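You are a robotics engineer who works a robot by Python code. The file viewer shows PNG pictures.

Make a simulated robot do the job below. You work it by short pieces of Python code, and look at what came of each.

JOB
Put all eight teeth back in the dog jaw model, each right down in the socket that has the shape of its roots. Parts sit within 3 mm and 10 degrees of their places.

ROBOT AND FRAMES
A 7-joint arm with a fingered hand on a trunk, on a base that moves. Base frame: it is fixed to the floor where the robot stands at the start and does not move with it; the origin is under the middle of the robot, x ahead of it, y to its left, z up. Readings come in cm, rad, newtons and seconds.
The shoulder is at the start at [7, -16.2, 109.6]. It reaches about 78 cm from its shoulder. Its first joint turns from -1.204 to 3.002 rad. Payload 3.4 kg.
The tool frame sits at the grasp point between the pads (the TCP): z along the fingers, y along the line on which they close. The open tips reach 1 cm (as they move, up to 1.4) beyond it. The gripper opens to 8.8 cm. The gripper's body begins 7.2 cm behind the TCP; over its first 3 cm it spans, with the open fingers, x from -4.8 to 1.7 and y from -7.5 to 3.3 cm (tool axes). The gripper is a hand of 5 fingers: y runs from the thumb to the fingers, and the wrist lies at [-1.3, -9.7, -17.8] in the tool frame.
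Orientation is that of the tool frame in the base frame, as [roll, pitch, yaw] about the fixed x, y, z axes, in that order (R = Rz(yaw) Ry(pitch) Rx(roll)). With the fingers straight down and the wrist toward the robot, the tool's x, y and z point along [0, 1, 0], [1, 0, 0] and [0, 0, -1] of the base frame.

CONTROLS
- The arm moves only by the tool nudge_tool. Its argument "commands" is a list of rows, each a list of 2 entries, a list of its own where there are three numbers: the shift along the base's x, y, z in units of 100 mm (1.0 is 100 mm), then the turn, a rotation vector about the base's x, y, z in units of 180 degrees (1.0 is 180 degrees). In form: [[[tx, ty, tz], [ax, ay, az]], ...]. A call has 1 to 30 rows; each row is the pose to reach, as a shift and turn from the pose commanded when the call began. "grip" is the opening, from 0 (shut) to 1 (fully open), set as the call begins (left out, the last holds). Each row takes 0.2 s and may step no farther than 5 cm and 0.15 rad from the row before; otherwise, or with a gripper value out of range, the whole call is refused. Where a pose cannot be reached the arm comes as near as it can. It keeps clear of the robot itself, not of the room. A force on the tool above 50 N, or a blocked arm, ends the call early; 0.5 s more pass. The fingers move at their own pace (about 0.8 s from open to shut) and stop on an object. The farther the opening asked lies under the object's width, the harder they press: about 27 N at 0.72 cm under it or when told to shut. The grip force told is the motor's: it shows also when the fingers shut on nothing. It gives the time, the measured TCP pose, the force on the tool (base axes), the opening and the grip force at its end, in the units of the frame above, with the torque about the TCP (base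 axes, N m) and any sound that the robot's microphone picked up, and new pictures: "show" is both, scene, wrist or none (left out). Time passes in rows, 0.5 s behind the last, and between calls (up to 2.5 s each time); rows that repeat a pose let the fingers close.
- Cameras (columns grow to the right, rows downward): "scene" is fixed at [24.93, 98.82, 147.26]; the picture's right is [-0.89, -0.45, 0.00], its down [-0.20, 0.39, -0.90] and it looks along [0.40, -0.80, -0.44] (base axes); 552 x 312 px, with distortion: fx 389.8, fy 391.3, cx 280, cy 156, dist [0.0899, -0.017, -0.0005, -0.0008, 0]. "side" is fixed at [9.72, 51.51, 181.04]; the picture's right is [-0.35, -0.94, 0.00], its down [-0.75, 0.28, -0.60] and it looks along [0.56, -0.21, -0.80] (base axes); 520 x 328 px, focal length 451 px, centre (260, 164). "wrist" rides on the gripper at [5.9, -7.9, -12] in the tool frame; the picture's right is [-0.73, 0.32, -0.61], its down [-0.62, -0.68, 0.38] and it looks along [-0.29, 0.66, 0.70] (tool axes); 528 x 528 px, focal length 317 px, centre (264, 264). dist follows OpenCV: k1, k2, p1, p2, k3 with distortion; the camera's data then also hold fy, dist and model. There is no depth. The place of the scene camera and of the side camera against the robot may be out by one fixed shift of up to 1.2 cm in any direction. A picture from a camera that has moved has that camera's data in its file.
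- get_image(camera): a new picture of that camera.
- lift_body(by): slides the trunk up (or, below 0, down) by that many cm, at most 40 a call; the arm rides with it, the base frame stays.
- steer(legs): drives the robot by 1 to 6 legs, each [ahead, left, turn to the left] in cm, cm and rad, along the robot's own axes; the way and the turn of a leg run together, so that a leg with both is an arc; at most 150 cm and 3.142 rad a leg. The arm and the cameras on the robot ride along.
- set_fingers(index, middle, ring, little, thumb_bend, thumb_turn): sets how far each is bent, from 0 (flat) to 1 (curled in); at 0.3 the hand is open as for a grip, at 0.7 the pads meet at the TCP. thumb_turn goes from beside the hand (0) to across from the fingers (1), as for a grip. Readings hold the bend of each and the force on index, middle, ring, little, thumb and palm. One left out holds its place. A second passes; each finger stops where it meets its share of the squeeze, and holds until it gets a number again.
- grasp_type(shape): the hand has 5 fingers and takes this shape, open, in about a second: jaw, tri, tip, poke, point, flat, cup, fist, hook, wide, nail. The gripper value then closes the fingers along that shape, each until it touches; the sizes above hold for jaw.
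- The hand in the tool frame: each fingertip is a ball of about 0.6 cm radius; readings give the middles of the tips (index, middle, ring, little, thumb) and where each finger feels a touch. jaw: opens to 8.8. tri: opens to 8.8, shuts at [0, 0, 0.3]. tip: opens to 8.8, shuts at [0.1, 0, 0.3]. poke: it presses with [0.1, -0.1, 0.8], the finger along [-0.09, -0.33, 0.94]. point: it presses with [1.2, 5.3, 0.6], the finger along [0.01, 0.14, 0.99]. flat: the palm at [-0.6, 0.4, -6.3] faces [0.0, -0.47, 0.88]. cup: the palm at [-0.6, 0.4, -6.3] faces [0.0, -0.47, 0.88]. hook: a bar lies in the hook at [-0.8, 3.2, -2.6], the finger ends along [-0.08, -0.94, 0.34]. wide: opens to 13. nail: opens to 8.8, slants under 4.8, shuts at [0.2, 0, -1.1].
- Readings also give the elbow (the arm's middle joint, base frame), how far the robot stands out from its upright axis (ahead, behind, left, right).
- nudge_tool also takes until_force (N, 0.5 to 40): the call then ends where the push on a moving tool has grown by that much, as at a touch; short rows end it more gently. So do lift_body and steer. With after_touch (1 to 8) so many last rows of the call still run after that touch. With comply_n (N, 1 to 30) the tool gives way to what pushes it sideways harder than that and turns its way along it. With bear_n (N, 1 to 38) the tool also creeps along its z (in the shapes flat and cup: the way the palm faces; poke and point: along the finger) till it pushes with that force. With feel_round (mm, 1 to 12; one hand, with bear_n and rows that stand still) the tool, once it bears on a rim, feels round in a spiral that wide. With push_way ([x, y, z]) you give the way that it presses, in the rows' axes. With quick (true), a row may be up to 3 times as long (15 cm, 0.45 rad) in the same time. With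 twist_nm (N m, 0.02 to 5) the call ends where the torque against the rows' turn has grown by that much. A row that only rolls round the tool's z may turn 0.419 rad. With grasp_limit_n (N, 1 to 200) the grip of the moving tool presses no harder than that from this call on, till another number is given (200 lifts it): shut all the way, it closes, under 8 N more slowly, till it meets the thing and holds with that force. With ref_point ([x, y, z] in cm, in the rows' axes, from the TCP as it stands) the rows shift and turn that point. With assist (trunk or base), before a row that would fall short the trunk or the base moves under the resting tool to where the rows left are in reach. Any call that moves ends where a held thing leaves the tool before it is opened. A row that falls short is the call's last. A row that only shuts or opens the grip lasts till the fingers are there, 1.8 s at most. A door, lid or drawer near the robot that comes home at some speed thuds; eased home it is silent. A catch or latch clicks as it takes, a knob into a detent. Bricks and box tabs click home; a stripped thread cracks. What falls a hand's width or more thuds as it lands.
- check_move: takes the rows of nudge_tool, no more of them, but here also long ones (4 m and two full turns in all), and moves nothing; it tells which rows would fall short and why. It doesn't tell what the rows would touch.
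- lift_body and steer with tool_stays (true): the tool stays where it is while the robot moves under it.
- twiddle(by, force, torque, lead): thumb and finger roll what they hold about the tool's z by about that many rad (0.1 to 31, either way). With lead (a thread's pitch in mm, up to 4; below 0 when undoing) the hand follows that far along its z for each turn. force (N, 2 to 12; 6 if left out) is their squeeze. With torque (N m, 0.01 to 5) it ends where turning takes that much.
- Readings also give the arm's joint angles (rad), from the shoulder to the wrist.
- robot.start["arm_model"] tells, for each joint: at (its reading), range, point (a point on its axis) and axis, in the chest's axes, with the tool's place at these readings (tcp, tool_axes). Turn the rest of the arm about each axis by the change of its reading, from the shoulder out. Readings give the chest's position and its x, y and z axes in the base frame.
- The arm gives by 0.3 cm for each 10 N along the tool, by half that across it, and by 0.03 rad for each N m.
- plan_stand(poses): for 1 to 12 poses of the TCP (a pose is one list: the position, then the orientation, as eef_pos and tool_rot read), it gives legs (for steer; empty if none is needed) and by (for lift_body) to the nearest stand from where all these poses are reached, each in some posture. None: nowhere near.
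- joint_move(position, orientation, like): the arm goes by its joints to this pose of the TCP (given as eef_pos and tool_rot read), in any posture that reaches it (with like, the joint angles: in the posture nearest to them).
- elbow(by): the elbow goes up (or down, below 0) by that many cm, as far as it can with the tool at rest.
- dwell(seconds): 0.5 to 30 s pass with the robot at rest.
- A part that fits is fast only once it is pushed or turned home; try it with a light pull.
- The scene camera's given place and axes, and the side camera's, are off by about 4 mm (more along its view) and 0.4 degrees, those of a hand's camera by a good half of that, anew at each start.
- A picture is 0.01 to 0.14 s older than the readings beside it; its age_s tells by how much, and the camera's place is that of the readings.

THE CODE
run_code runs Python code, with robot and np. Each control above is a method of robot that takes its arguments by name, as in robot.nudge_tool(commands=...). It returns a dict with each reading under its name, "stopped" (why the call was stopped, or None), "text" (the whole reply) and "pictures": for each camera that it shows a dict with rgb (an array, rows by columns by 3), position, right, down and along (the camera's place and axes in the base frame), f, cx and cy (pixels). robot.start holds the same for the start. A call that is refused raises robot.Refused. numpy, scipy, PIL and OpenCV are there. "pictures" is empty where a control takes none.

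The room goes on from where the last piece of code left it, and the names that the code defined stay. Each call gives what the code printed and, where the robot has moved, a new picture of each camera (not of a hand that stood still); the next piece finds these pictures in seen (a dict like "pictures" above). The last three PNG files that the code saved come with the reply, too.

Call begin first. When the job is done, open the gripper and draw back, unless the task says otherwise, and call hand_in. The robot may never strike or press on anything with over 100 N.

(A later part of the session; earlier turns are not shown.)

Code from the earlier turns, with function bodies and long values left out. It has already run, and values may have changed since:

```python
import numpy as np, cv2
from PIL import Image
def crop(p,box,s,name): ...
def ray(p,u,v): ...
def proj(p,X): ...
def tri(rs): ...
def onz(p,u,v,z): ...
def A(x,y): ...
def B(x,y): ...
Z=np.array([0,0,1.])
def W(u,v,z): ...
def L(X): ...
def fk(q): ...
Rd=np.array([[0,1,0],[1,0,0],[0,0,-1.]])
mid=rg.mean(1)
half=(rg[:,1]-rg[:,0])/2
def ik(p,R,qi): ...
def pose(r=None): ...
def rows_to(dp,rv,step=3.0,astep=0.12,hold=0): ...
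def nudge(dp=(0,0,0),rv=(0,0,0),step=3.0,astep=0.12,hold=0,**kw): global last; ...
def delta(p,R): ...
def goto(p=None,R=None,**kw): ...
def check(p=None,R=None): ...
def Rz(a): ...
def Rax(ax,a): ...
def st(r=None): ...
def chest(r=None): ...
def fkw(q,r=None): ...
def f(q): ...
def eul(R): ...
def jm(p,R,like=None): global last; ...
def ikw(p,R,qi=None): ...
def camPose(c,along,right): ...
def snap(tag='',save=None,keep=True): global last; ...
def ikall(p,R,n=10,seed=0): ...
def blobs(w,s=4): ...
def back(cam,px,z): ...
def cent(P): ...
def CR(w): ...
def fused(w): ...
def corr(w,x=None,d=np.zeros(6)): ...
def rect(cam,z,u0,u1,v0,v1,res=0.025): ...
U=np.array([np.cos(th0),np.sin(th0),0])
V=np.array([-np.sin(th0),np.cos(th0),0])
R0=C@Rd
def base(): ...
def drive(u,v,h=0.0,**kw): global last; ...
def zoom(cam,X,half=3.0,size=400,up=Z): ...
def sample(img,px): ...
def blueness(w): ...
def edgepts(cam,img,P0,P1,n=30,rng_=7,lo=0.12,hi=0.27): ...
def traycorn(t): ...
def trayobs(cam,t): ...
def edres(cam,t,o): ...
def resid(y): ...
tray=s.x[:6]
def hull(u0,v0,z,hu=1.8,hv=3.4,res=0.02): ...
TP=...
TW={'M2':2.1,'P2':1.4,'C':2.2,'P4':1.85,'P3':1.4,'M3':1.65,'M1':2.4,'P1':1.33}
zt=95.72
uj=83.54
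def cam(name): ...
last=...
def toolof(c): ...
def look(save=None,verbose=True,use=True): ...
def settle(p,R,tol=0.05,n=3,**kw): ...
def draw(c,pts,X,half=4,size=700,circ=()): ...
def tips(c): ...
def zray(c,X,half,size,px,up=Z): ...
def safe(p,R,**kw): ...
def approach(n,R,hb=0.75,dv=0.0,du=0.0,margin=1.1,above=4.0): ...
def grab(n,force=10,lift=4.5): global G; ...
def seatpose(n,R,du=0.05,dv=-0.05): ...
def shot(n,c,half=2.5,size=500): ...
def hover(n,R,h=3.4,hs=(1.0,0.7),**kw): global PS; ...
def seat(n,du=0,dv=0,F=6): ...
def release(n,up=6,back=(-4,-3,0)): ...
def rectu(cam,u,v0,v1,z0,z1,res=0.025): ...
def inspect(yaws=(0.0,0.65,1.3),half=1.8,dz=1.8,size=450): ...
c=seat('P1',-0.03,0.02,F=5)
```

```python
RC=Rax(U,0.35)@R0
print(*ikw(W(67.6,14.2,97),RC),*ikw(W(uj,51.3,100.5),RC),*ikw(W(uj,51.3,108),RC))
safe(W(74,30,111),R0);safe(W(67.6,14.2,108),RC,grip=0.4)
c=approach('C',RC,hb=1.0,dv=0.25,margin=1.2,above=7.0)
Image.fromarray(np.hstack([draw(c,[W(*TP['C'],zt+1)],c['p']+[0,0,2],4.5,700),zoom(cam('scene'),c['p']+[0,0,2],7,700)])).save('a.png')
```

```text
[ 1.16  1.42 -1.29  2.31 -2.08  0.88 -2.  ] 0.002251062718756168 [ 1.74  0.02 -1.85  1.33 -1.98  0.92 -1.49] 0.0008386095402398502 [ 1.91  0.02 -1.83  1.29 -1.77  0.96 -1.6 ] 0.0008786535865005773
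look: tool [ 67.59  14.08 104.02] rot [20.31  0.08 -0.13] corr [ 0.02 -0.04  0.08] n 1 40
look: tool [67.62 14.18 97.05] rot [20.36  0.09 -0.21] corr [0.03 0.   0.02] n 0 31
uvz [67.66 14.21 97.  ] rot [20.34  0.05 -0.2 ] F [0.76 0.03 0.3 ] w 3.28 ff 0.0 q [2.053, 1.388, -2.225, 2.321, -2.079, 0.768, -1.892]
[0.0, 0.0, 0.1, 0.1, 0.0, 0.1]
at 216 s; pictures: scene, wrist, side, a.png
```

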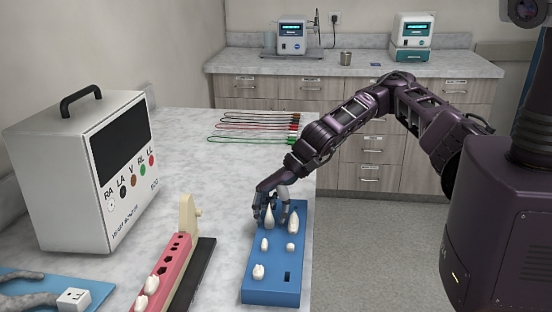

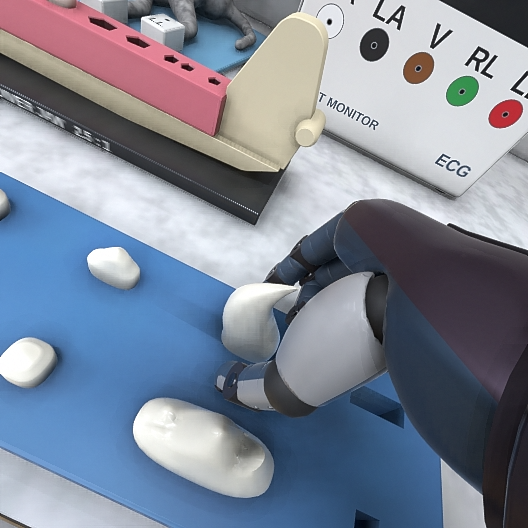

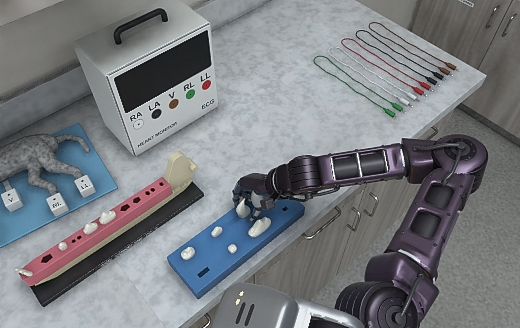

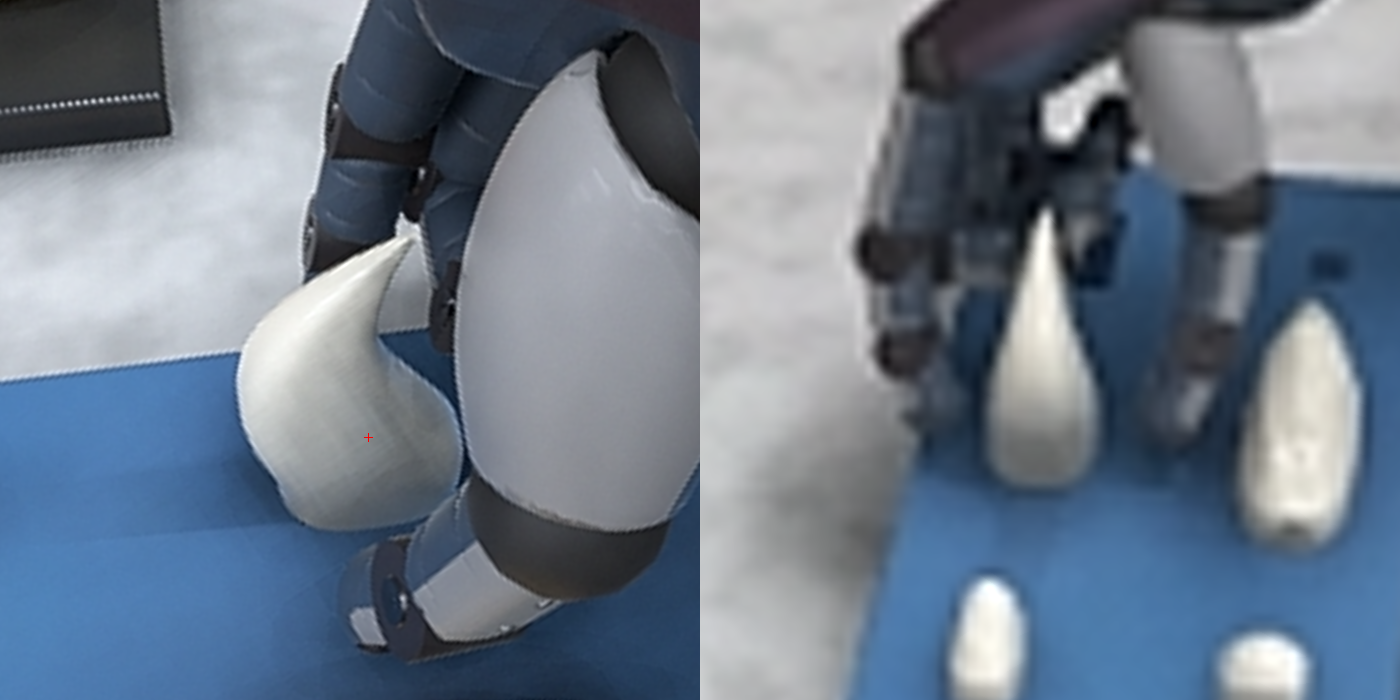

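```python
nudge(W(0,-0.08,-0.2),step=0.1,until_force=3,hold=1)
c=grab('C',force=10,lift=5.0)
```

```text
uvz [67.7  14.07 96.81] rot [20.34  0.   -0.16] F [3.14 0.96 0.4 ] w 1.43 ff 10.0 q [2.021, 1.396, -2.187, 2.32, -2.07, 0.777, -1.908]
[11.2, 0.0, 0.0, 0.1, 8.3, 0.1] [-0.01, 1.27, 0.37] [0.02, -1.61, 0.25]
look: tool [67.68 14.06 96.81] rot [20.3   0.06 -0.19] corr [-0.02 -0.04  0.11] n 0 28
tooth base in tool [-0.51 -0.06  0.98]
uvz [67.59 14.11 97.84] rot [20.34  0.   -0.16] F [ 0.89  0.09 -1.3 ] w 1.42 ff 9.9 q [2.044, 1.4, -2.168, 2.325, -2.03, 0.803, -1.925]
look: tool [67.61 14.1  97.81] rot [20.41  0.01 -0.18] corr [-0.01  0.    0.04] n 0 33
uvz [ 67.58  14.07 101.93] rot [20.34  0.   -0.16] F [-0.08  0.35 -0.8 ] w 1.3 ff 9.7 q [2.126, 1.41, -2.084, 2.321, -1.857, 0.904, -2.005]
look: tool [ 67.63  14.03 101.91] rot [20.33  0.08 -0.13] corr [-0.02 -0.02  0.02] n 1 48
[9.8, 0.0, 0.1, 0.1, 9.5, 0.0]
at 223 s; pictures: scene, wrist, side, a.png
```

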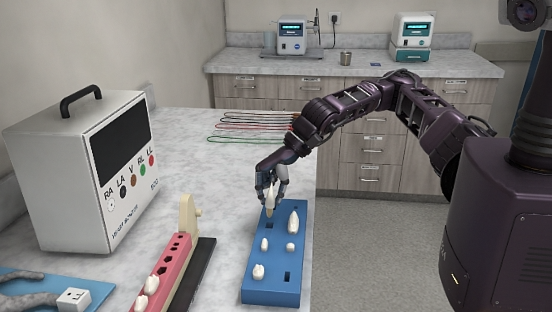

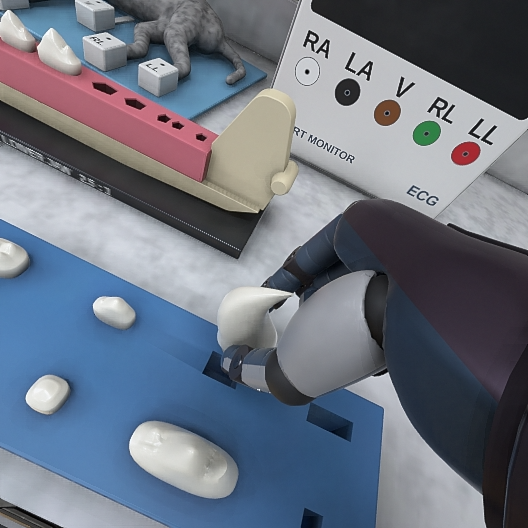

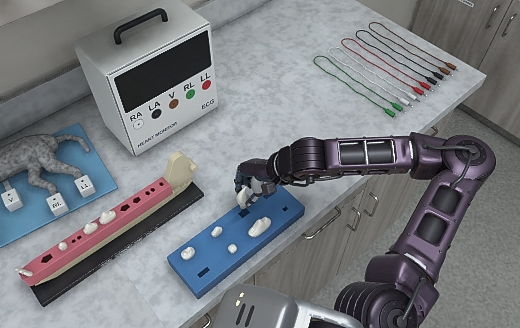

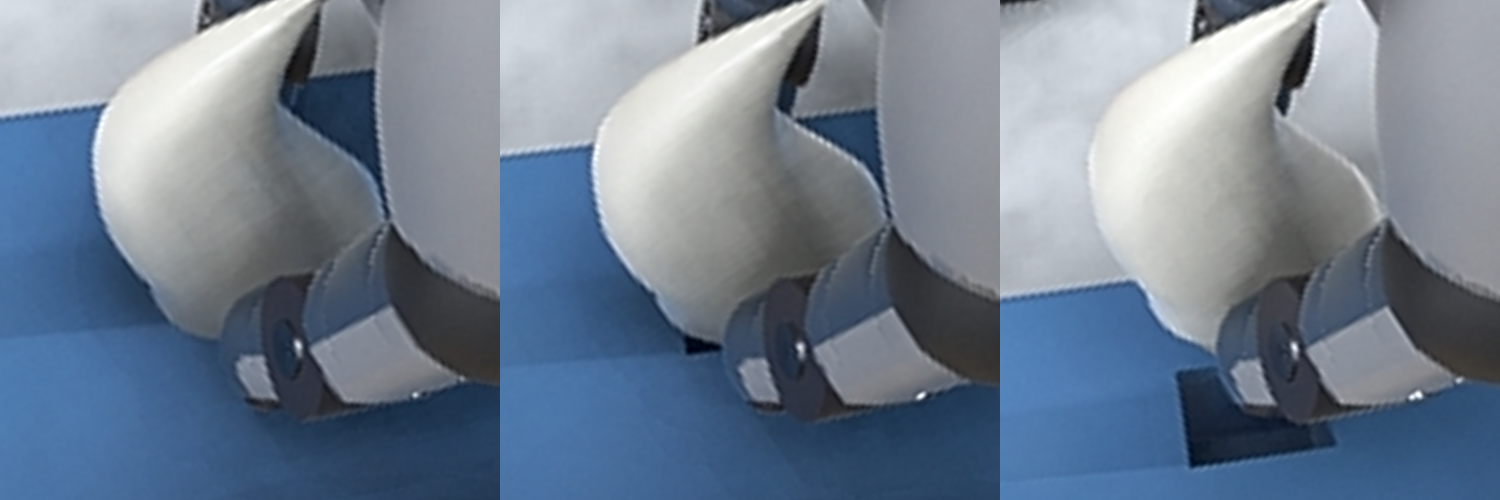

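```python
def inspect2(Rs,half=3.5,size=500,ps=((57,56,128),(57,54,126),(57,52,122),(57,50,120)),n=None):
    ims=[];out=[]
    tb=G['R'].T@(W(*TP[n],zt)-G['p']);ax=G['R'].T@Z
    for Rv in Rs:
        for p in ps:
            if check(W(*p),Rv).startswith('every'):goto(W(*p),Rv,hold=1);break
        else:print('no reach');continue
        c=look(use=False,verbose=False);X=c['p']+c['R']@tb
        s1=dict(cam('scene'));s1['rgb']=np.mean([s1['rgb']]+[cam('scene')['rgb'] for k in range(2)],0).astype(np.uint8)
        im=zoom(s1,X,half,size,up=c['R']@ax).copy();im[::5,size//2]=(255,0,0);im[size//2,::5]=(255,0,0);ims.append(im);out.append((s1,c))
    Image.fromarray(np.hstack(ims)).save('a.png');return out
safe(W(67.6,14,110),RC);safe(W(66,36,114),RC);safe(W(58,50,120),RC)
o=inspect2([Rz(y)@RC for y in(0,0.7,1.45)],half=4.5,n='C')
```

```text
at 233 s; pictures: scene, wrist, side, a.png
```

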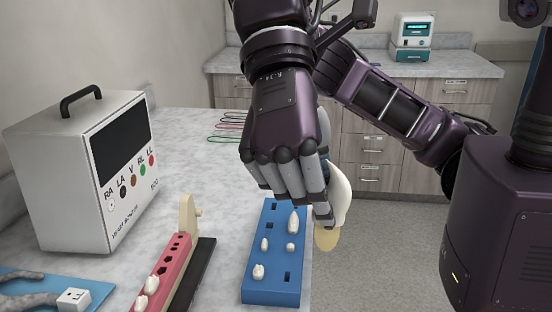

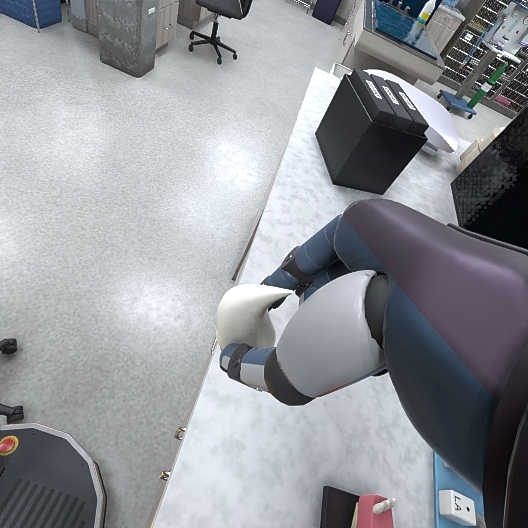

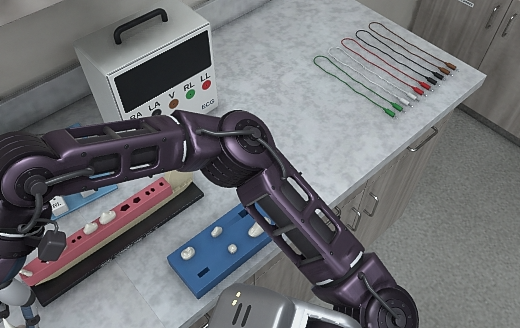

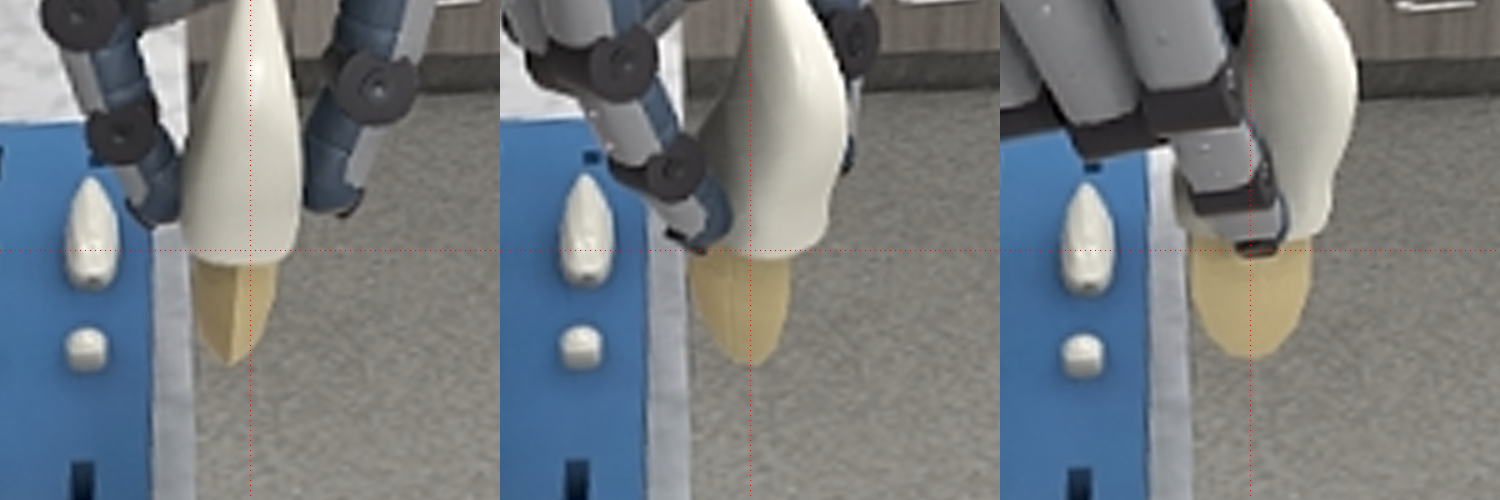

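```python
safe(W(60,48,120),Rz(0.3)@RC);safe(W(78,50,112),RC)
RC2=Rax(V,0.035)@RC
c=hover('C',RC2,h=3.8,hs=(1.2,0.8),du=0.0,dv=0.03)
```

```text
look: tool [ 83.67  51.13 104.14] rot [20.14  2.08 -0.25] corr [-0.    0.01 -0.01] n 1 0
uvz [ 83.62  51.24 102.89] rot [20.12  2.08 -0.23] F [ 0.49 -0.4  -0.8 ] w 1.19 ff 10.0 q [1.929, -0.024, -2.012, 1.286, -1.684, 0.805, -1.552]
look: tool [ 83.63  51.21 102.9 ] rot [20.12  2.09 -0.24] corr [ 0.05 -0.01  0.03] n 1 0
uvz [ 83.71  51.31 102.12] rot [20.12  2.11 -0.39] F [-0.8  -0.13 -0.7 ] w 1.22 ff 9.5 q [1.915, -0.028, -2.021, 1.286, -1.702, 0.794, -1.539]
look: tool [ 83.66  51.32 102.08] rot [20.21  2.13 -0.3 ] corr [0. 0. 0.] n 0 0
to seat [-0.03 -0.15 -1.76]
at 244 s; pictures: scene, wrist, side, a.png
```

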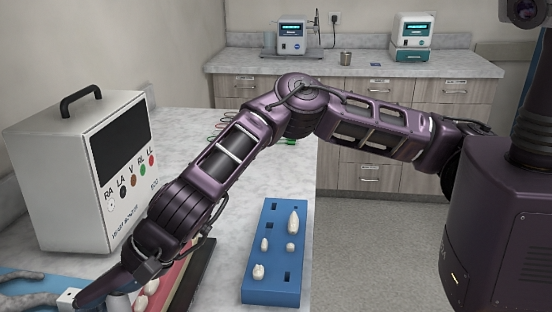

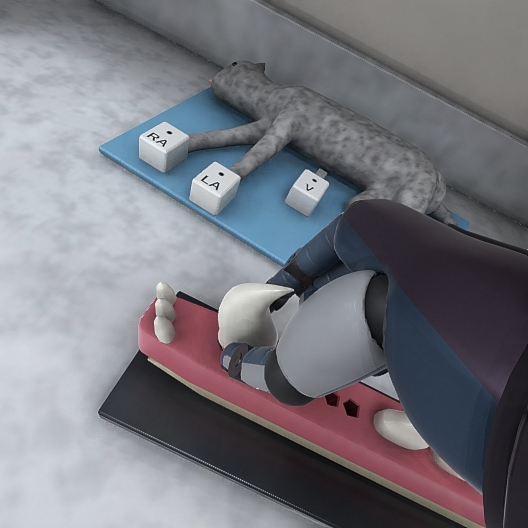

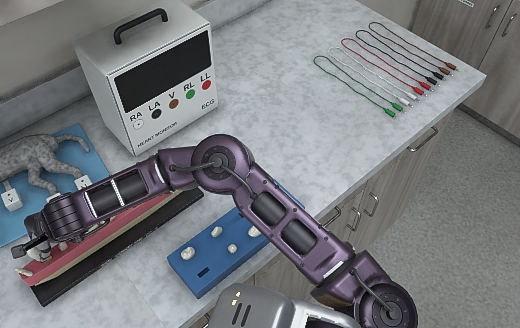

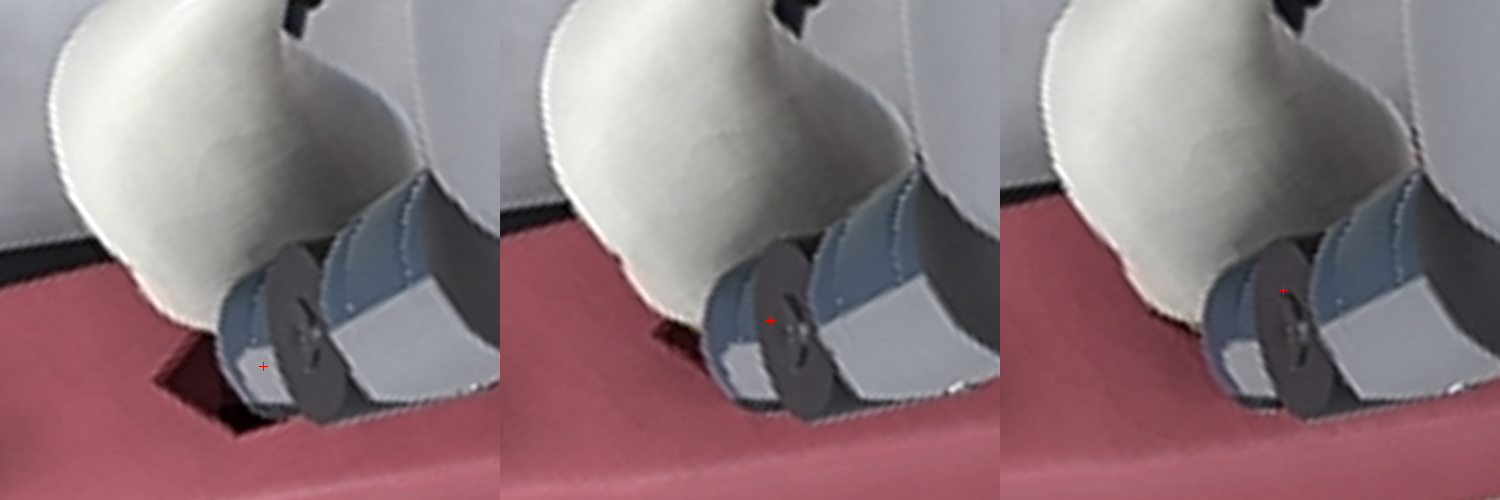

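```python
c=seat('C',-0.03,-0.05,F=6)
```

```text
uvz [ 83.6   51.21 100.48] rot [20.24  2.   -0.35] F [ 1.6  -0.28  0.  ] w 1.33 ff 10.0 q [1.869, -0.017, -1.993, 1.297, -1.773, 0.812, -1.513]
STOP: stopped in row 7: the force on the tool changed by as much as was asked; the commanded pose now lies on the row's line, as far along as the tool got
uvz [ 83.67  51.14 100.34] rot [20.46  1.9  -0.31] F [0.44 0.05 1.8 ] w 1.33 ff 10.1 q [1.862, -0.017, -1.997, 1.295, -1.782, 0.805, -1.508]
look: tool [ 83.67  51.14 100.31] rot [20.43  1.89 -0.25] corr [0. 0. 0.] n 0 0
above seat [ 0.03 -0.04 -0.02] [11.7, 0.0, 0.0, 0.0, 9.7, 0.0]
at 249 s; pictures: scene, wrist, side, a.png
```

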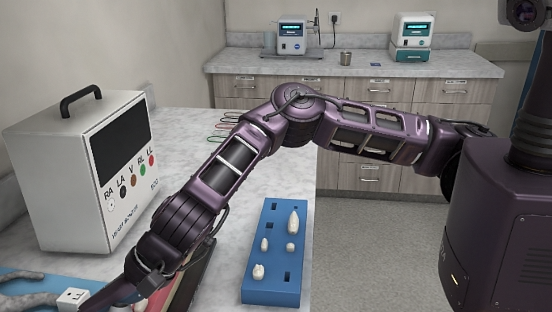

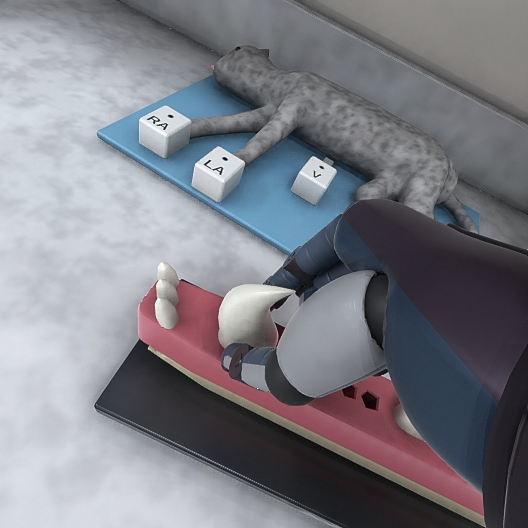

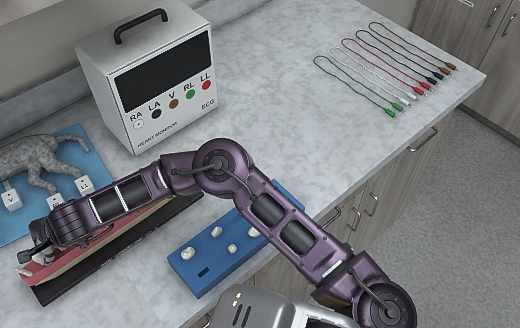

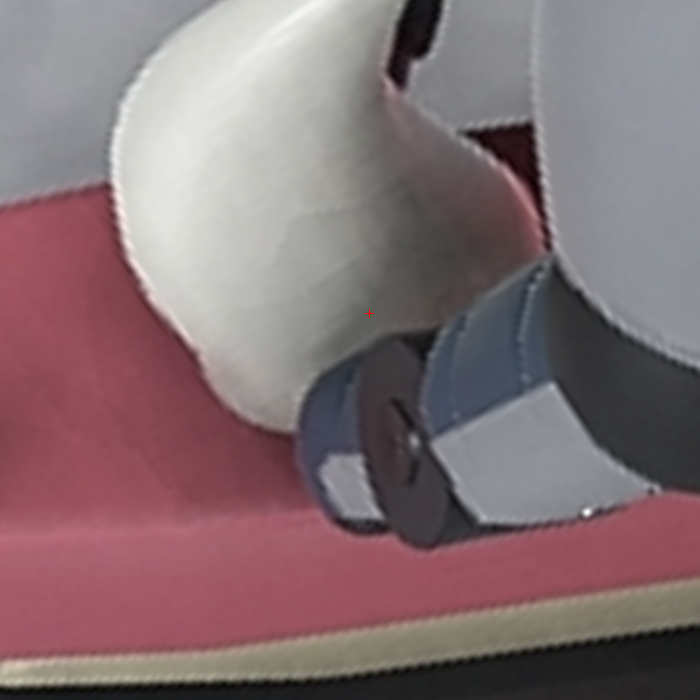

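```python
TW['C']=2.4
c=release('C',up=8,back=(-6,-5,0))
def margin(q):return float(np.min(half-np.abs(q-mid)))
def best(pl,Rl,b,h,hd=0,seeds=None):
    Rb=Rz(hd);p=Rb.T@(np.array(pl)-[b[0],b[1],h]);R=Rb.T@Rl;out=[]
    for s in seeds:
        q,e=ik(p,R,np.array(s))
        if e<0.1:out.append(q)
    return max(out,key=margin) if out else None
sN=[[1.8,0.5,-2,1.8,-2,1.1,-1.7]]
print('lean forward, place M3 / pick M3')
for b in[(25.3,35),(20,30),(16,22)]:
  for h in(116,128):
    for lean in(-0.25,-0.35):
      o=[best(p,Rax([1,0,0],lean)@Rd,b,h,0,sN) for p in[(83.5,24.2,100.3),(62.4,21.4,96.8)]]
      print(b,h,lean,[None if q is None else (q.round(1).tolist(),round(margin(q),2)) for q in o])
sR=[[1.8,0.2,-2.3,1.5,-0.6,1.3,0.8],[1.3,0.7,-1.6,1.3,-0.9,1.0,0.6]]
print('reversed picks')
for b,hd in[((25.3,35),0),((26,15),0),((26,10),0.6),((26,0),0.8),((26,-10),1.0)]:
  for h in(116,130):
    for lean in(0,0.3):
      o=[best(p,Rax([1,0,0],lean)@Rz(np.pi)@Rd,b,h,hd,sR) for p in[(67.6,28.9,96.8),(62.4,13.9,96.8)]]
      print(b,hd,h,lean,[None if q is None else (q.round(1).tolist(),round(margin(q),2)) for q in o])
```

```text
uvz [ 83.58  51.22 100.28] rot [20.46  1.9  -0.31] F [-0.36 -0.4   0.7 ] w 3.61 ff 0.1 q [1.864, -0.016, -1.998, 1.3, -1.784, 0.805, -1.503]
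look: tool [ 77.52  46.12 108.23] rot [20.01  1.96 -0.36] corr [-0.   -0.02  0.  ] n 1 0
lean forward, place M3 / pick M3
(25.3, 35) 116 -0.25 [([2.0, 0.4, -2.2, 1.7, -1.9, 1.1, -1.9], 0.3), None]
(25.3, 35) 116 -0.35 [([2.1, 0.4, -2.2, 1.7, -1.9, 1.1, -1.9], 0.27), None]
(25.3, 35) 128 -0.25 [([1.7, 0.4, -2.1, 1.6, -2.2, 1.1, -1.7], 0.32), None]
(25.3, 35) 128 -0.35 [([1.7, 0.3, -2.2, 1.6, -2.2, 1.1, -1.7], 0.28), None]
(20, 30) 116 -0.25 [([1.9, 0.2, -2.1, 1.3, -1.8, 1.1, -2.0], 0.32), ([2.2, 0.3, -2.4, 2.3, -2.1, 1.2, -1.2], 0.18)]
(20, 30) 116 -0.35 [([1.9, 0.2, -2.2, 1.3, -1.8, 1.1, -2.0], 0.28), ([2.3, 0.2, -2.4, 2.3, -2.0, 1.2, -1.2], 0.14)]
(20, 30) 128 -0.25 [([1.6, 0.2, -2.1, 1.2, -2.1, 1.0, -1.9], 0.37), ([1.9, 0.2, -2.5, 2.2, -2.4, 1.3, -1.0], 0.07)]
(20, 30) 128 -0.35 [([1.6, 0.2, -2.1, 1.2, -2.1, 1.1, -1.9], 0.32), ([1.9, 0.1, -2.5, 2.2, -2.3, 1.3, -0.9], 0.02)]
(16, 22) 116 -0.25 [([1.8, -0.1, -2.0, 0.7, -1.8, 1.1, -2.3], 0.27), ([2.2, 0.1, -2.3, 2.0, -1.9, 1.1, -1.2], 0.27)]
(16, 22) 116 -0.35 [([1.7, -0.2, -2.0, 0.6, -1.8, 1.2, -2.3], 0.22), ([2.2, 0.0, -2.3, 2.0, -1.8, 1.2, -1.3], 0.25)]
(16, 22) 128 -0.25 [([1.5, -0.1, -1.9, 0.6, -2.0, 1.0, -2.2], 0.27), ([1.8, 0.0, -2.4, 1.9, -2.2, 1.2, -1.1], 0.18)]
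(16, 22) 128 -0.35 [([1.4, -0.2, -1.9, 0.4, -2.1, 1.1, -2.3], 0.17), ([1.8, -0.0, -2.4, 1.9, -2.1, 1.2, -1.1], 0.15)]
reversed picks
(25.3, 35) 0 116 0 [([2.1, 0.1, -2.5, 1.5, -0.3, 1.4, 0.6], 0.0), None]
(25.3, 35) 0 116 0.3 [([2.0, 0.4, -2.3, 1.5, -0.5, 1.4, 0.5], 0.01), None]
(25.3, 35) 0 130 0 [([1.6, 0.2, -2.3, 1.3, -0.7, 1.3, 0.7], 0.07), ([1.7, 0.7, -2.4, 1.7, -1.0, 1.3, 0.6], 0.11)]
(25.3, 35) 0 130 0.3 [([1.6, 0.4, -2.2, 1.4, -0.7, 1.3, 0.5], 0.13), ([1.7, 0.8, -2.3, 1.6, -0.9, 1.3, 0.3], 0.1)]
(26, 15) 0 116 0 [None, ([2.0, 0.2, -2.2, 1.7, -0.5, 1.3, 0.9], 0.09)]
(26, 15) 0 116 0.3 [([1.8, -0.1, -2.1, 1.1, -0.4, 1.4, 0.8], 0.02), ([1.9, 0.4, -2.1, 1.8, -0.6, 1.2, 0.8], 0.18)]
(26, 15) 0 130 0 [None, ([1.6, 0.2, -2.2, 1.5, -0.8, 1.2, 1.0], 0.19)]
(26, 15) 0 130 0.3 [([1.4, -0.1, -2.0, 0.9, -0.7, 1.3, 0.7], 0.08), ([1.5, 0.4, -2.1, 1.6, -0.8, 1.1, 0.8], 0.27)]
(26, 10) 0.6 116 0 [([1.9, 0.5, -2.2, 1.4, -0.5, 1.4, 1.2], 0.06), ([2.0, 1.0, -2.2, 2.1, -0.8, 1.3, 1.4], 0.11)]
(26, 10) 0.6 116 0.3 [([1.8, 0.7, -2.0, 1.6, -0.7, 1.2, 1.1], 0.22), ([1.8, 1.2, -1.9, 2.1, -0.9, 1.3, 1.2], 0.15)]
(26, 10) 0.6 130 0 [([1.5, 0.4, -2.1, 1.3, -0.7, 1.2, 1.1], 0.17), ([1.5, 1.0, -2.1, 1.9, -1.1, 1.2, 1.3], 0.26)]
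(26, 10) 0.6 130 0.3 [([1.4, 0.6, -1.9, 1.4, -0.9, 1.1, 1.0], 0.32), ([1.3, 1.2, -1.8, 2.0, -1.1, 1.1, 1.1], 0.34)]
(26, 0) 0.8 116 0 [([1.8, 0.4, -2.2, 1.2, -0.5, 1.4, 1.2], 0.01), ([1.9, 1.0, -2.1, 2.0, -0.8, 1.3, 1.5], 0.15)]
(26, 0) 0.8 116 0.3 [([1.8, 0.7, -2.0, 1.4, -0.7, 1.2, 1.2], 0.22), ([1.7, 1.2, -1.8, 2.1, -0.9, 1.2, 1.4], 0.24)]
(26, 0) 0.8 130 0 [([1.5, 0.4, -2.1, 1.0, -0.7, 1.3, 1.1], 0.11), ([1.5, 0.9, -2.0, 1.8, -1.1, 1.1, 1.4], 0.3)]
(26, 0) 0.8 130 0.3 [([1.4, 0.6, -1.8, 1.3, -0.8, 1.1, 1.0], 0.32), ([1.2, 1.1, -1.7, 1.9, -1.1, 1.0, 1.2], 0.41)]
(26, -10) 1.0 116 0 [None, ([1.9, 1.0, -2.1, 1.8, -0.8, 1.3, 1.6], 0.16)]
(26, -10) 1.0 116 0.3 [([1.7, 0.7, -2.0, 1.2, -0.6, 1.2, 1.1], 0.17), ([1.7, 1.2, -1.8, 2.0, -0.9, 1.1, 1.5], 0.28)]
(26, -10) 1.0 130 0 [None, ([1.4, 0.9, -1.9, 1.6, -1.0, 1.1, 1.4], 0.3)]
(26, -10) 1.0 130 0.3 [([1.4, 0.6, -1.8, 1.0, -0.7, 1.2, 1.0], 0.26), ([1.2, 1.1, -1.6, 1.8, -1.1, 1.0, 1.3], 0.45)]
at 256 s; pictures: scene, wrist, side, b.png
```

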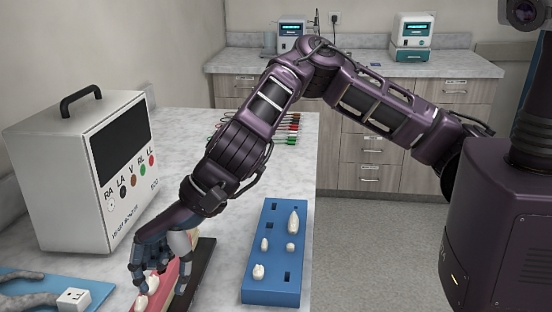

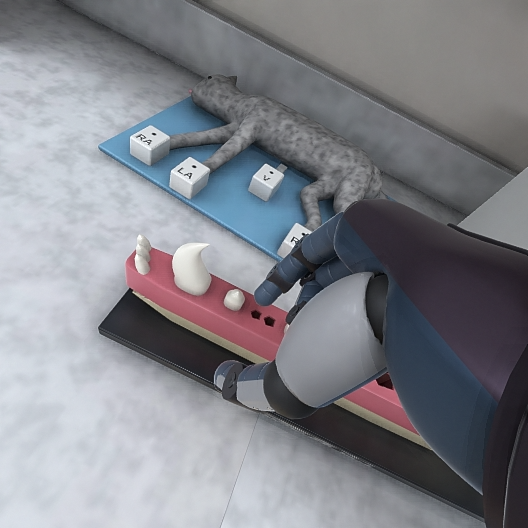

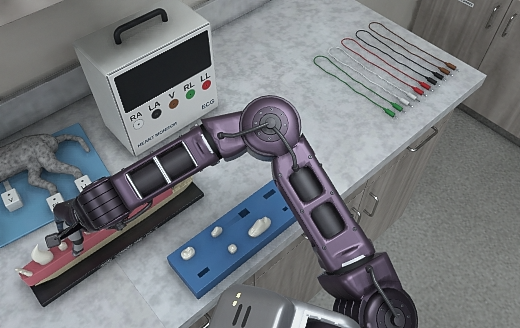

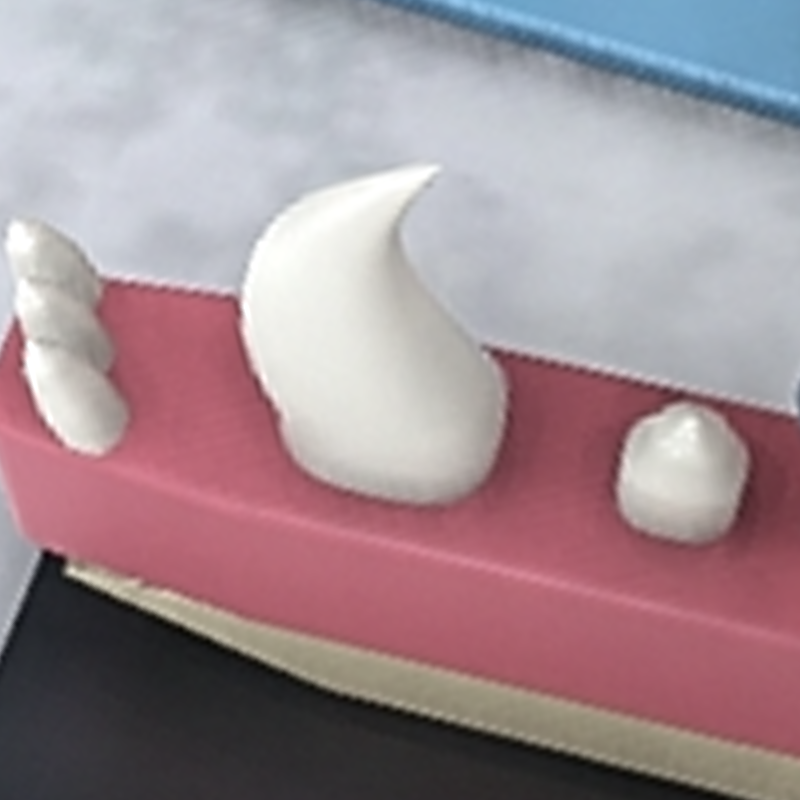

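```python
sF=[[1.6,0.2,-2.1,1.2,1.0,-1.1,1.3]]
RRl=Rax([1,0,0],0.3)@Rz(np.pi)@Rd;RNl=Rz(np.pi)@RRl
rows=[]
for b in[(24,30),(24,22),(26,15),(20,22)]:
  for hd in(0,0.3,0.6):
    for h in(126,136):
      o=[best(p,RRl,b,h,hd,sR[:1]) for p in[(67.6,28.9,96.8),(62.4,13.9,96.8),(62.4,21.4,104)]]+[best(p,RNl,b,h,hd,sF) for p in[(83.5,24.2,100.3),(83.5,32,106),(83.5,44.6,106)]]
      m=[-1 if q is None else round(margin(q),2) for q in o];rows.append((min(m[:5]),b,hd,h,m))
for r_ in sorted(rows,reverse=True)[:10]:print(r_)
```

```text
(0.2, (24, 22), 0.3, 136, [0.23, 0.26, 0.27, 0.2, 0.2, 0.11])
(0.18, (24, 30), 0.3, 136, [0.22, 0.18, 0.19, 0.2, 0.2, 0.18])
(0.18, (20, 22), 0.6, 136, [0.22, 0.23, 0.19, 0.19, 0.18, 0.17])
(0.16, (26, 15), 0.3, 136, [0.26, 0.33, 0.34, 0.18, 0.16, -1])
(0.16, (24, 22), 0.3, 126, [0.2, 0.16, 0.18, 0.2, 0.2, 0.07])
(0.15, (26, 15), 0.3, 126, [0.24, 0.27, 0.28, 0.2, 0.15, -1])
(0.14, (26, 15), 0.6, 136, [0.35, 0.37, 0.35, 0.14, 0.16, 0.09])
(0.14, (26, 15), 0.6, 126, [0.29, 0.22, 0.23, 0.14, 0.15, 0.06])
(0.13, (24, 22), 0.6, 136, [0.3, 0.29, 0.24, 0.13, 0.15, 0.15])
(0.11, (24, 30), 0.6, 136, [0.26, 0.24, 0.14, 0.14, 0.11, 0.16])
at 256 s; pictures: none, as the robot has not moved
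```

```python
safe(W(68,38,112),R0)
last=robot.lift_body(by=float(136-last['chest position'][2]));print(last['stopped'])
drive(24,22,0.3);st()
RR=Rax(U,0.3)@Rz(np.pi)@R0;RN=Rz(np.pi)@RR
p=W(62.4,21.4,114);q,e=ikw(p,RR,np.array(sR[0]));print(q,e,[L(x) for x in fkw(q)[2][3:]])
jm(p,RR,q);st();print(L(last['elbow']))
```

```text
None
base [23.97 22.  ] 0.29890000000000005
uvz [ 63.93  37.86 132.02] rot [ 0.32 -0.16 17.6 ] F [-0.15  0.16 -0.9 ] w 3.55 ff 0.1 q [2.443, 0.272, -1.981, 2.058, -1.538, 1.159, -1.412]
[ 1.84  0.84 -2.1   1.91 -0.75  1.23  0.93] 0.0017645823418167173 [array([ 62.89,  -5.49, 140.49]), array([ 67.71,   1.35, 137.69]), array([ 72.08,  17.34, 131.36]), array([ 68.77,  18.65, 127.16])]
uvz [ 62.3   21.54 113.87] rot [   0.04   26.63 -177.98] F [0.59 0.42 0.2 ] w 3.55 ff 0.1 q [1.874, 0.833, -2.138, 1.918, -0.731, 1.211, 0.927]
[ 62.95  -5.14 140.89]
at 266 s; pictures: scene, wrist, side
```

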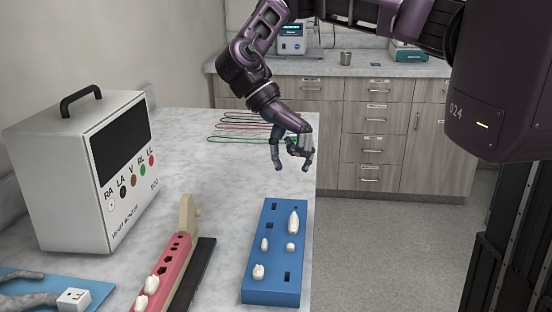

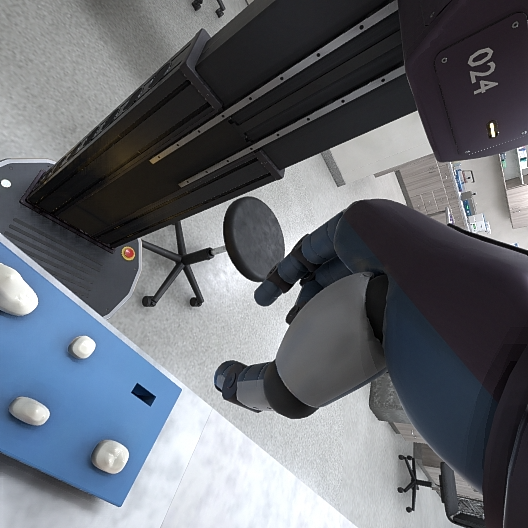

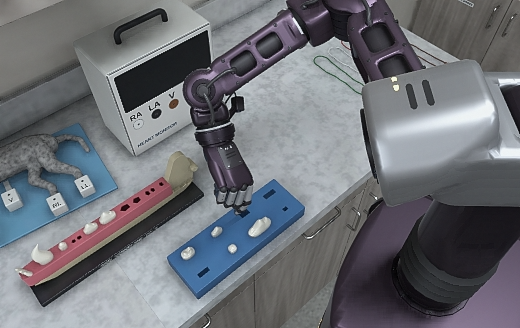

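```python
ims=[];rv=[]
for p in [W(62.4,21.4,108),W(62.4,21.4,102)]:
    safe(p,RR,grip=0.31,hold=1);w=snap('trayR');c0=corr(w);c=look()
    im=rect(c0,zt,58,72,8,34,0.025).copy()
    for n,(u,v) in TP.items():cv2.drawMarker(im,(int((34-v)/.025),int((72-u)/.025)),(255,0,0),cv2.MARKER_CROSS,12,1)
    cv2.rectangle(im,(int((34-tray[1]-tray[4])/.025),int((72-tray[0]-tray[3])/.025)),(2000,int((72-tray[0]+tray[3])/.025)),(255,0,0),1)
    ims.append(im)
Image.fromarray(np.vstack(ims)).save('a.png')
```

```text
look: tool [ 62.25  20.95 108.17] rot [  -0.07   27.44 -177.88] corr [-0.26 -0.29  0.03] n 0 53
look: tool [ 62.35  21.11 101.95] rot [  -0.15   26.69 -177.9 ] corr [-0.17 -0.18  0.01] n 0 35
at 268 s; pictures: scene, wrist, side, a.png
```

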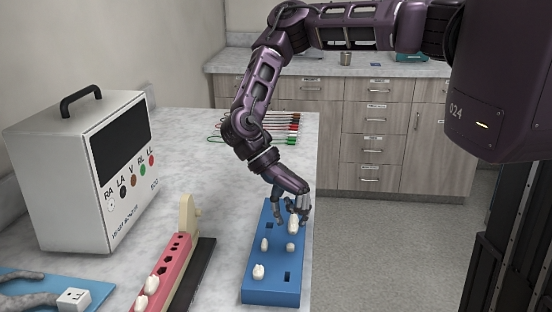

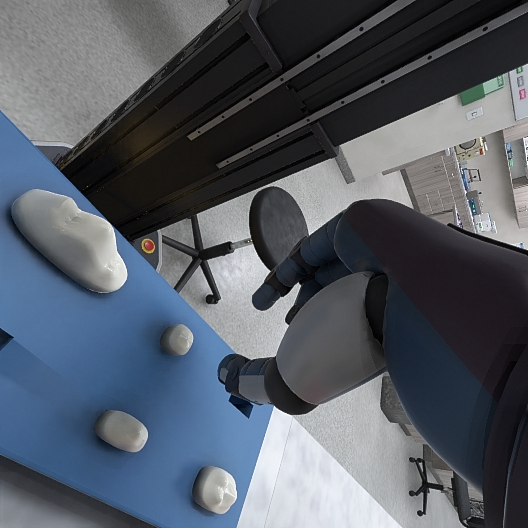

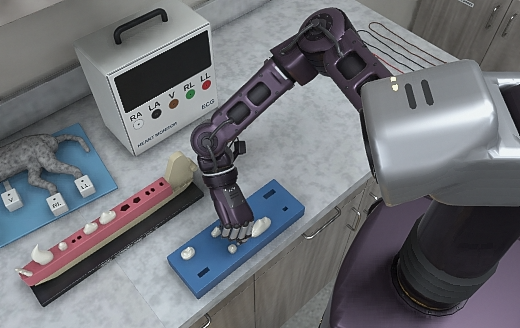

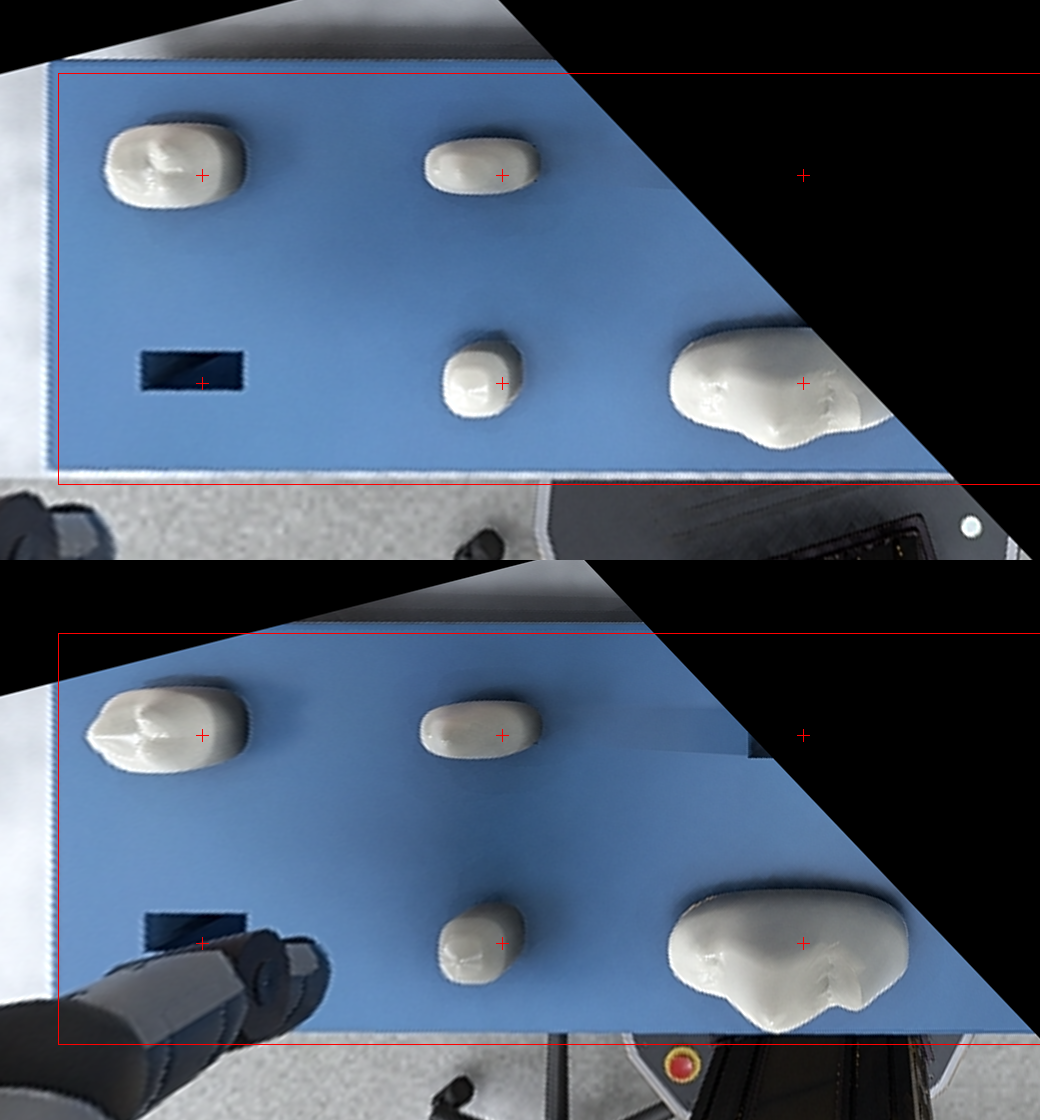

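```python
_corr=corr
BIAS=W(-0.29,-0.18,0)
def corr(w,x=None,d=np.zeros(6)):
    c=_corr(w,x,d)
    if (w['R'][:,1]@U)<0: c['position']=c['position']+BIAS
    return c
PC=np.array([-0.05,-0.06,0.27])
c=approach('M3',RR,hb=0.85,margin=1.2)
nudge([0,0,-0.7],step=0.1,until_force=2.5);c=look();print(last['finger forces'],'pinch centre',L(c['p']+c['R']@PC))
Image.fromarray(np.hstack([draw(c,[W(*TP['M3'],zt+.7)],c['p'],3,700),zoom(cam('scene'),c['p'],5,700)])).save('a.png')
```

```text
look: tool [ 62.34  21.46 100.8 ] rot [   0.1    26.83 -177.97] corr [ 0.01 -0.   -0.04] n 0 24
look: tool [62.36 21.27 96.68] rot [   0.06   26.75 -177.99] corr [-0.  0.  0.] n 0 11
uvz [62.6  21.51 96.74] rot [   0.13   26.72 -177.98] F [ 0.36 -0.46  0.3 ] w 3.01 ff 0.1 q [1.443, 0.695, -2.176, 1.635, -0.881, 0.995, 0.703]
[0.0, 0.0, 0.0, 0.1, 0.1, 0.1]
STOP: stopped in row 4: the force on the tool changed by as much as was asked; the commanded pose now lies on the row's line, as far along as the tool got
look: tool [62.31 21.32 96.59] rot [   0.23   26.9  -177.95] corr [-0.04  0.    0.05] n 0 11
[0.0, 0.0, 0.0, 0.0, 3.0, 0.0] pinch centre [62.37 21.45 96.35]
at 275 s; pictures: scene, wrist, side, a.png
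```

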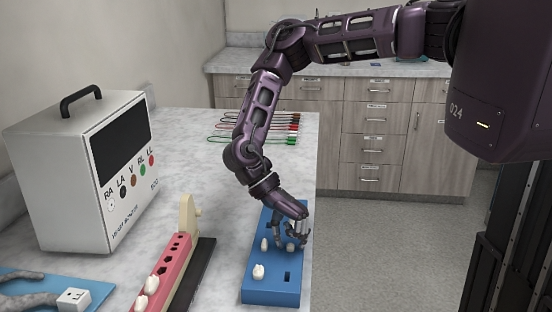

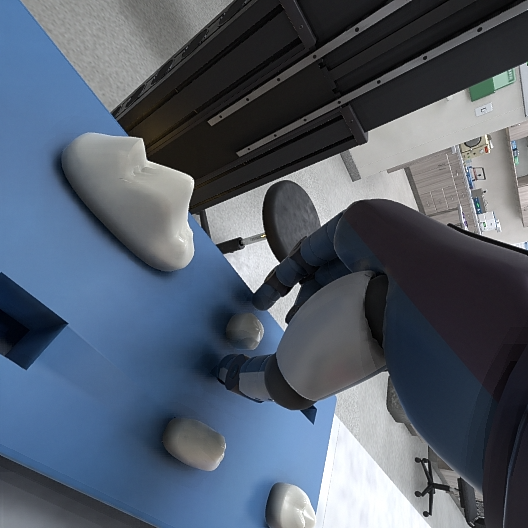

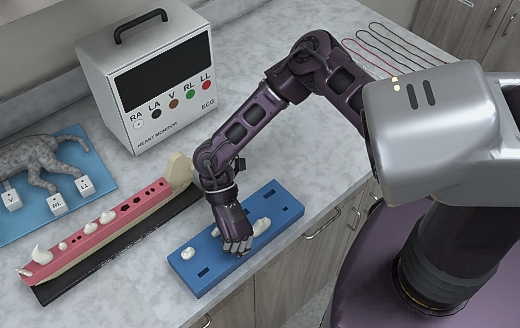

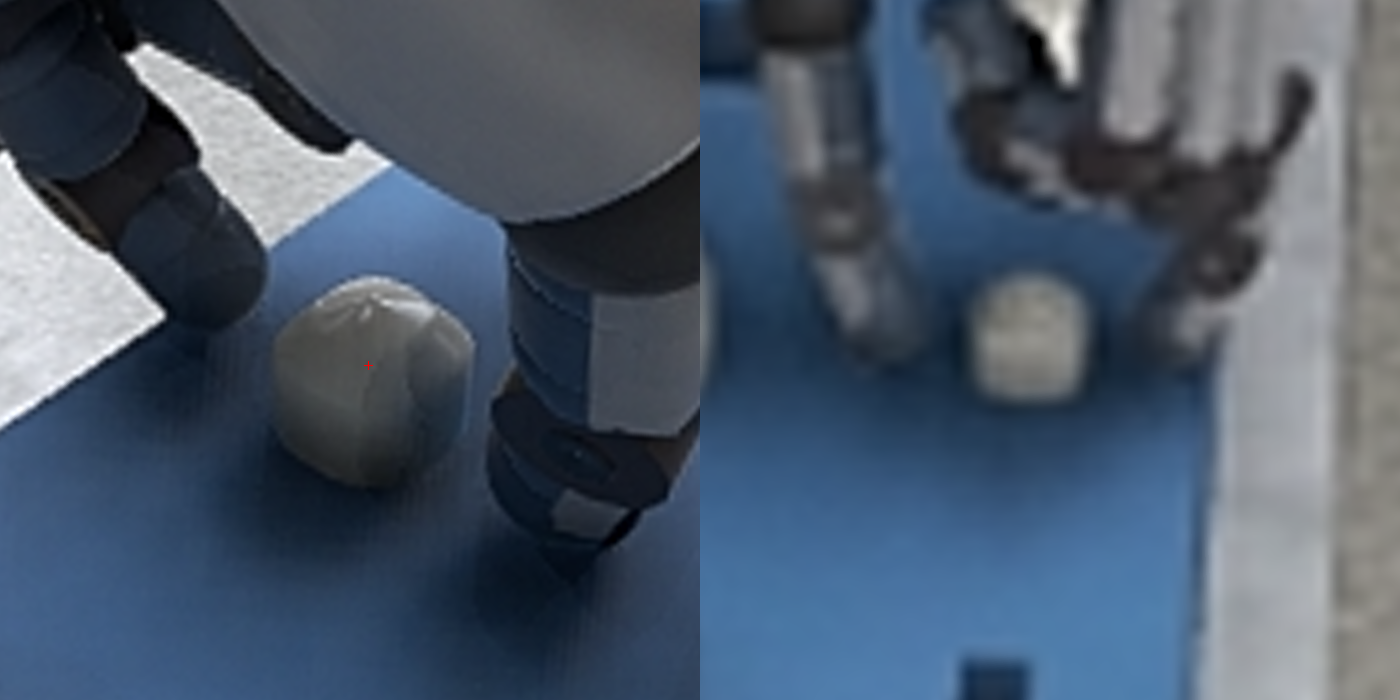

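```python
nudge(W(0.03,0,0.1),hold=1);st()
c=grab('M3',force=8,lift=4)
Image.fromarray(np.hstack([zoom(c,c['p']-[0,0,1.8],1.6,600),zoom(cam('scene'),c['p']-[0,0,1.5],3,600)])).save('b.png')
```

```text
uvz [62.56 21.56 96.75] rot [   0.04   26.8  -177.96] F [-1.   -0.37 -0.4 ] w 2.87 ff 0.0 q [1.442, 0.693, -2.175, 1.632, -0.881, 0.995, 0.703]
uvz [62.51 21.57 96.75] rot [   0.04   26.98 -177.93] F [-1.05  0.61 -0.2 ] w 0.95 ff 8.1 q [1.442, 0.693, -2.175, 1.632, -0.881, 0.995, 0.703]
[7.9, 0.0, 0.0, 0.0, 7.2, 0.1] [-0.01, 1.13, 0.4] [-0.01, -1.17, 0.16]
look: tool [62.39 21.32 96.68] rot [   0.04   26.96 -177.94] corr [ 0.06 -0.01 -0.06] n 0 10
tooth base in tool [ 0.18 -0.03  0.95]
uvz [62.47 21.59 97.6 ] rot [   0.04   26.8  -177.96] F [-1.02 -0.15 -0.2 ] w 0.95 ff 7.6 q [1.466, 0.705, -2.175, 1.66, -0.883, 1.004, 0.721]
look: tool [62.35 21.33 97.6 ] rot [   0.07   26.8  -177.98] corr [-0.01  0.    0.01] n 0 19
uvz [ 62.56  21.64 100.68] rot [   0.21   26.98 -177.89] F [ 0.56 -0.21  0.2 ] w 0.95 ff 8.1 q [1.538, 0.738, -2.166, 1.73, -0.876, 1.037, 0.771]
look: tool [ 62.38  21.31 100.65] rot [   0.16   26.85 -177.91] corr [ 0.01 -0.01 -0.06] n 0 22
[7.6, 0.1, 0.1, 0.1, 7.6, 0.0]
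at 281 s; pictures: scene, wrist, side, a.png, b.png
```

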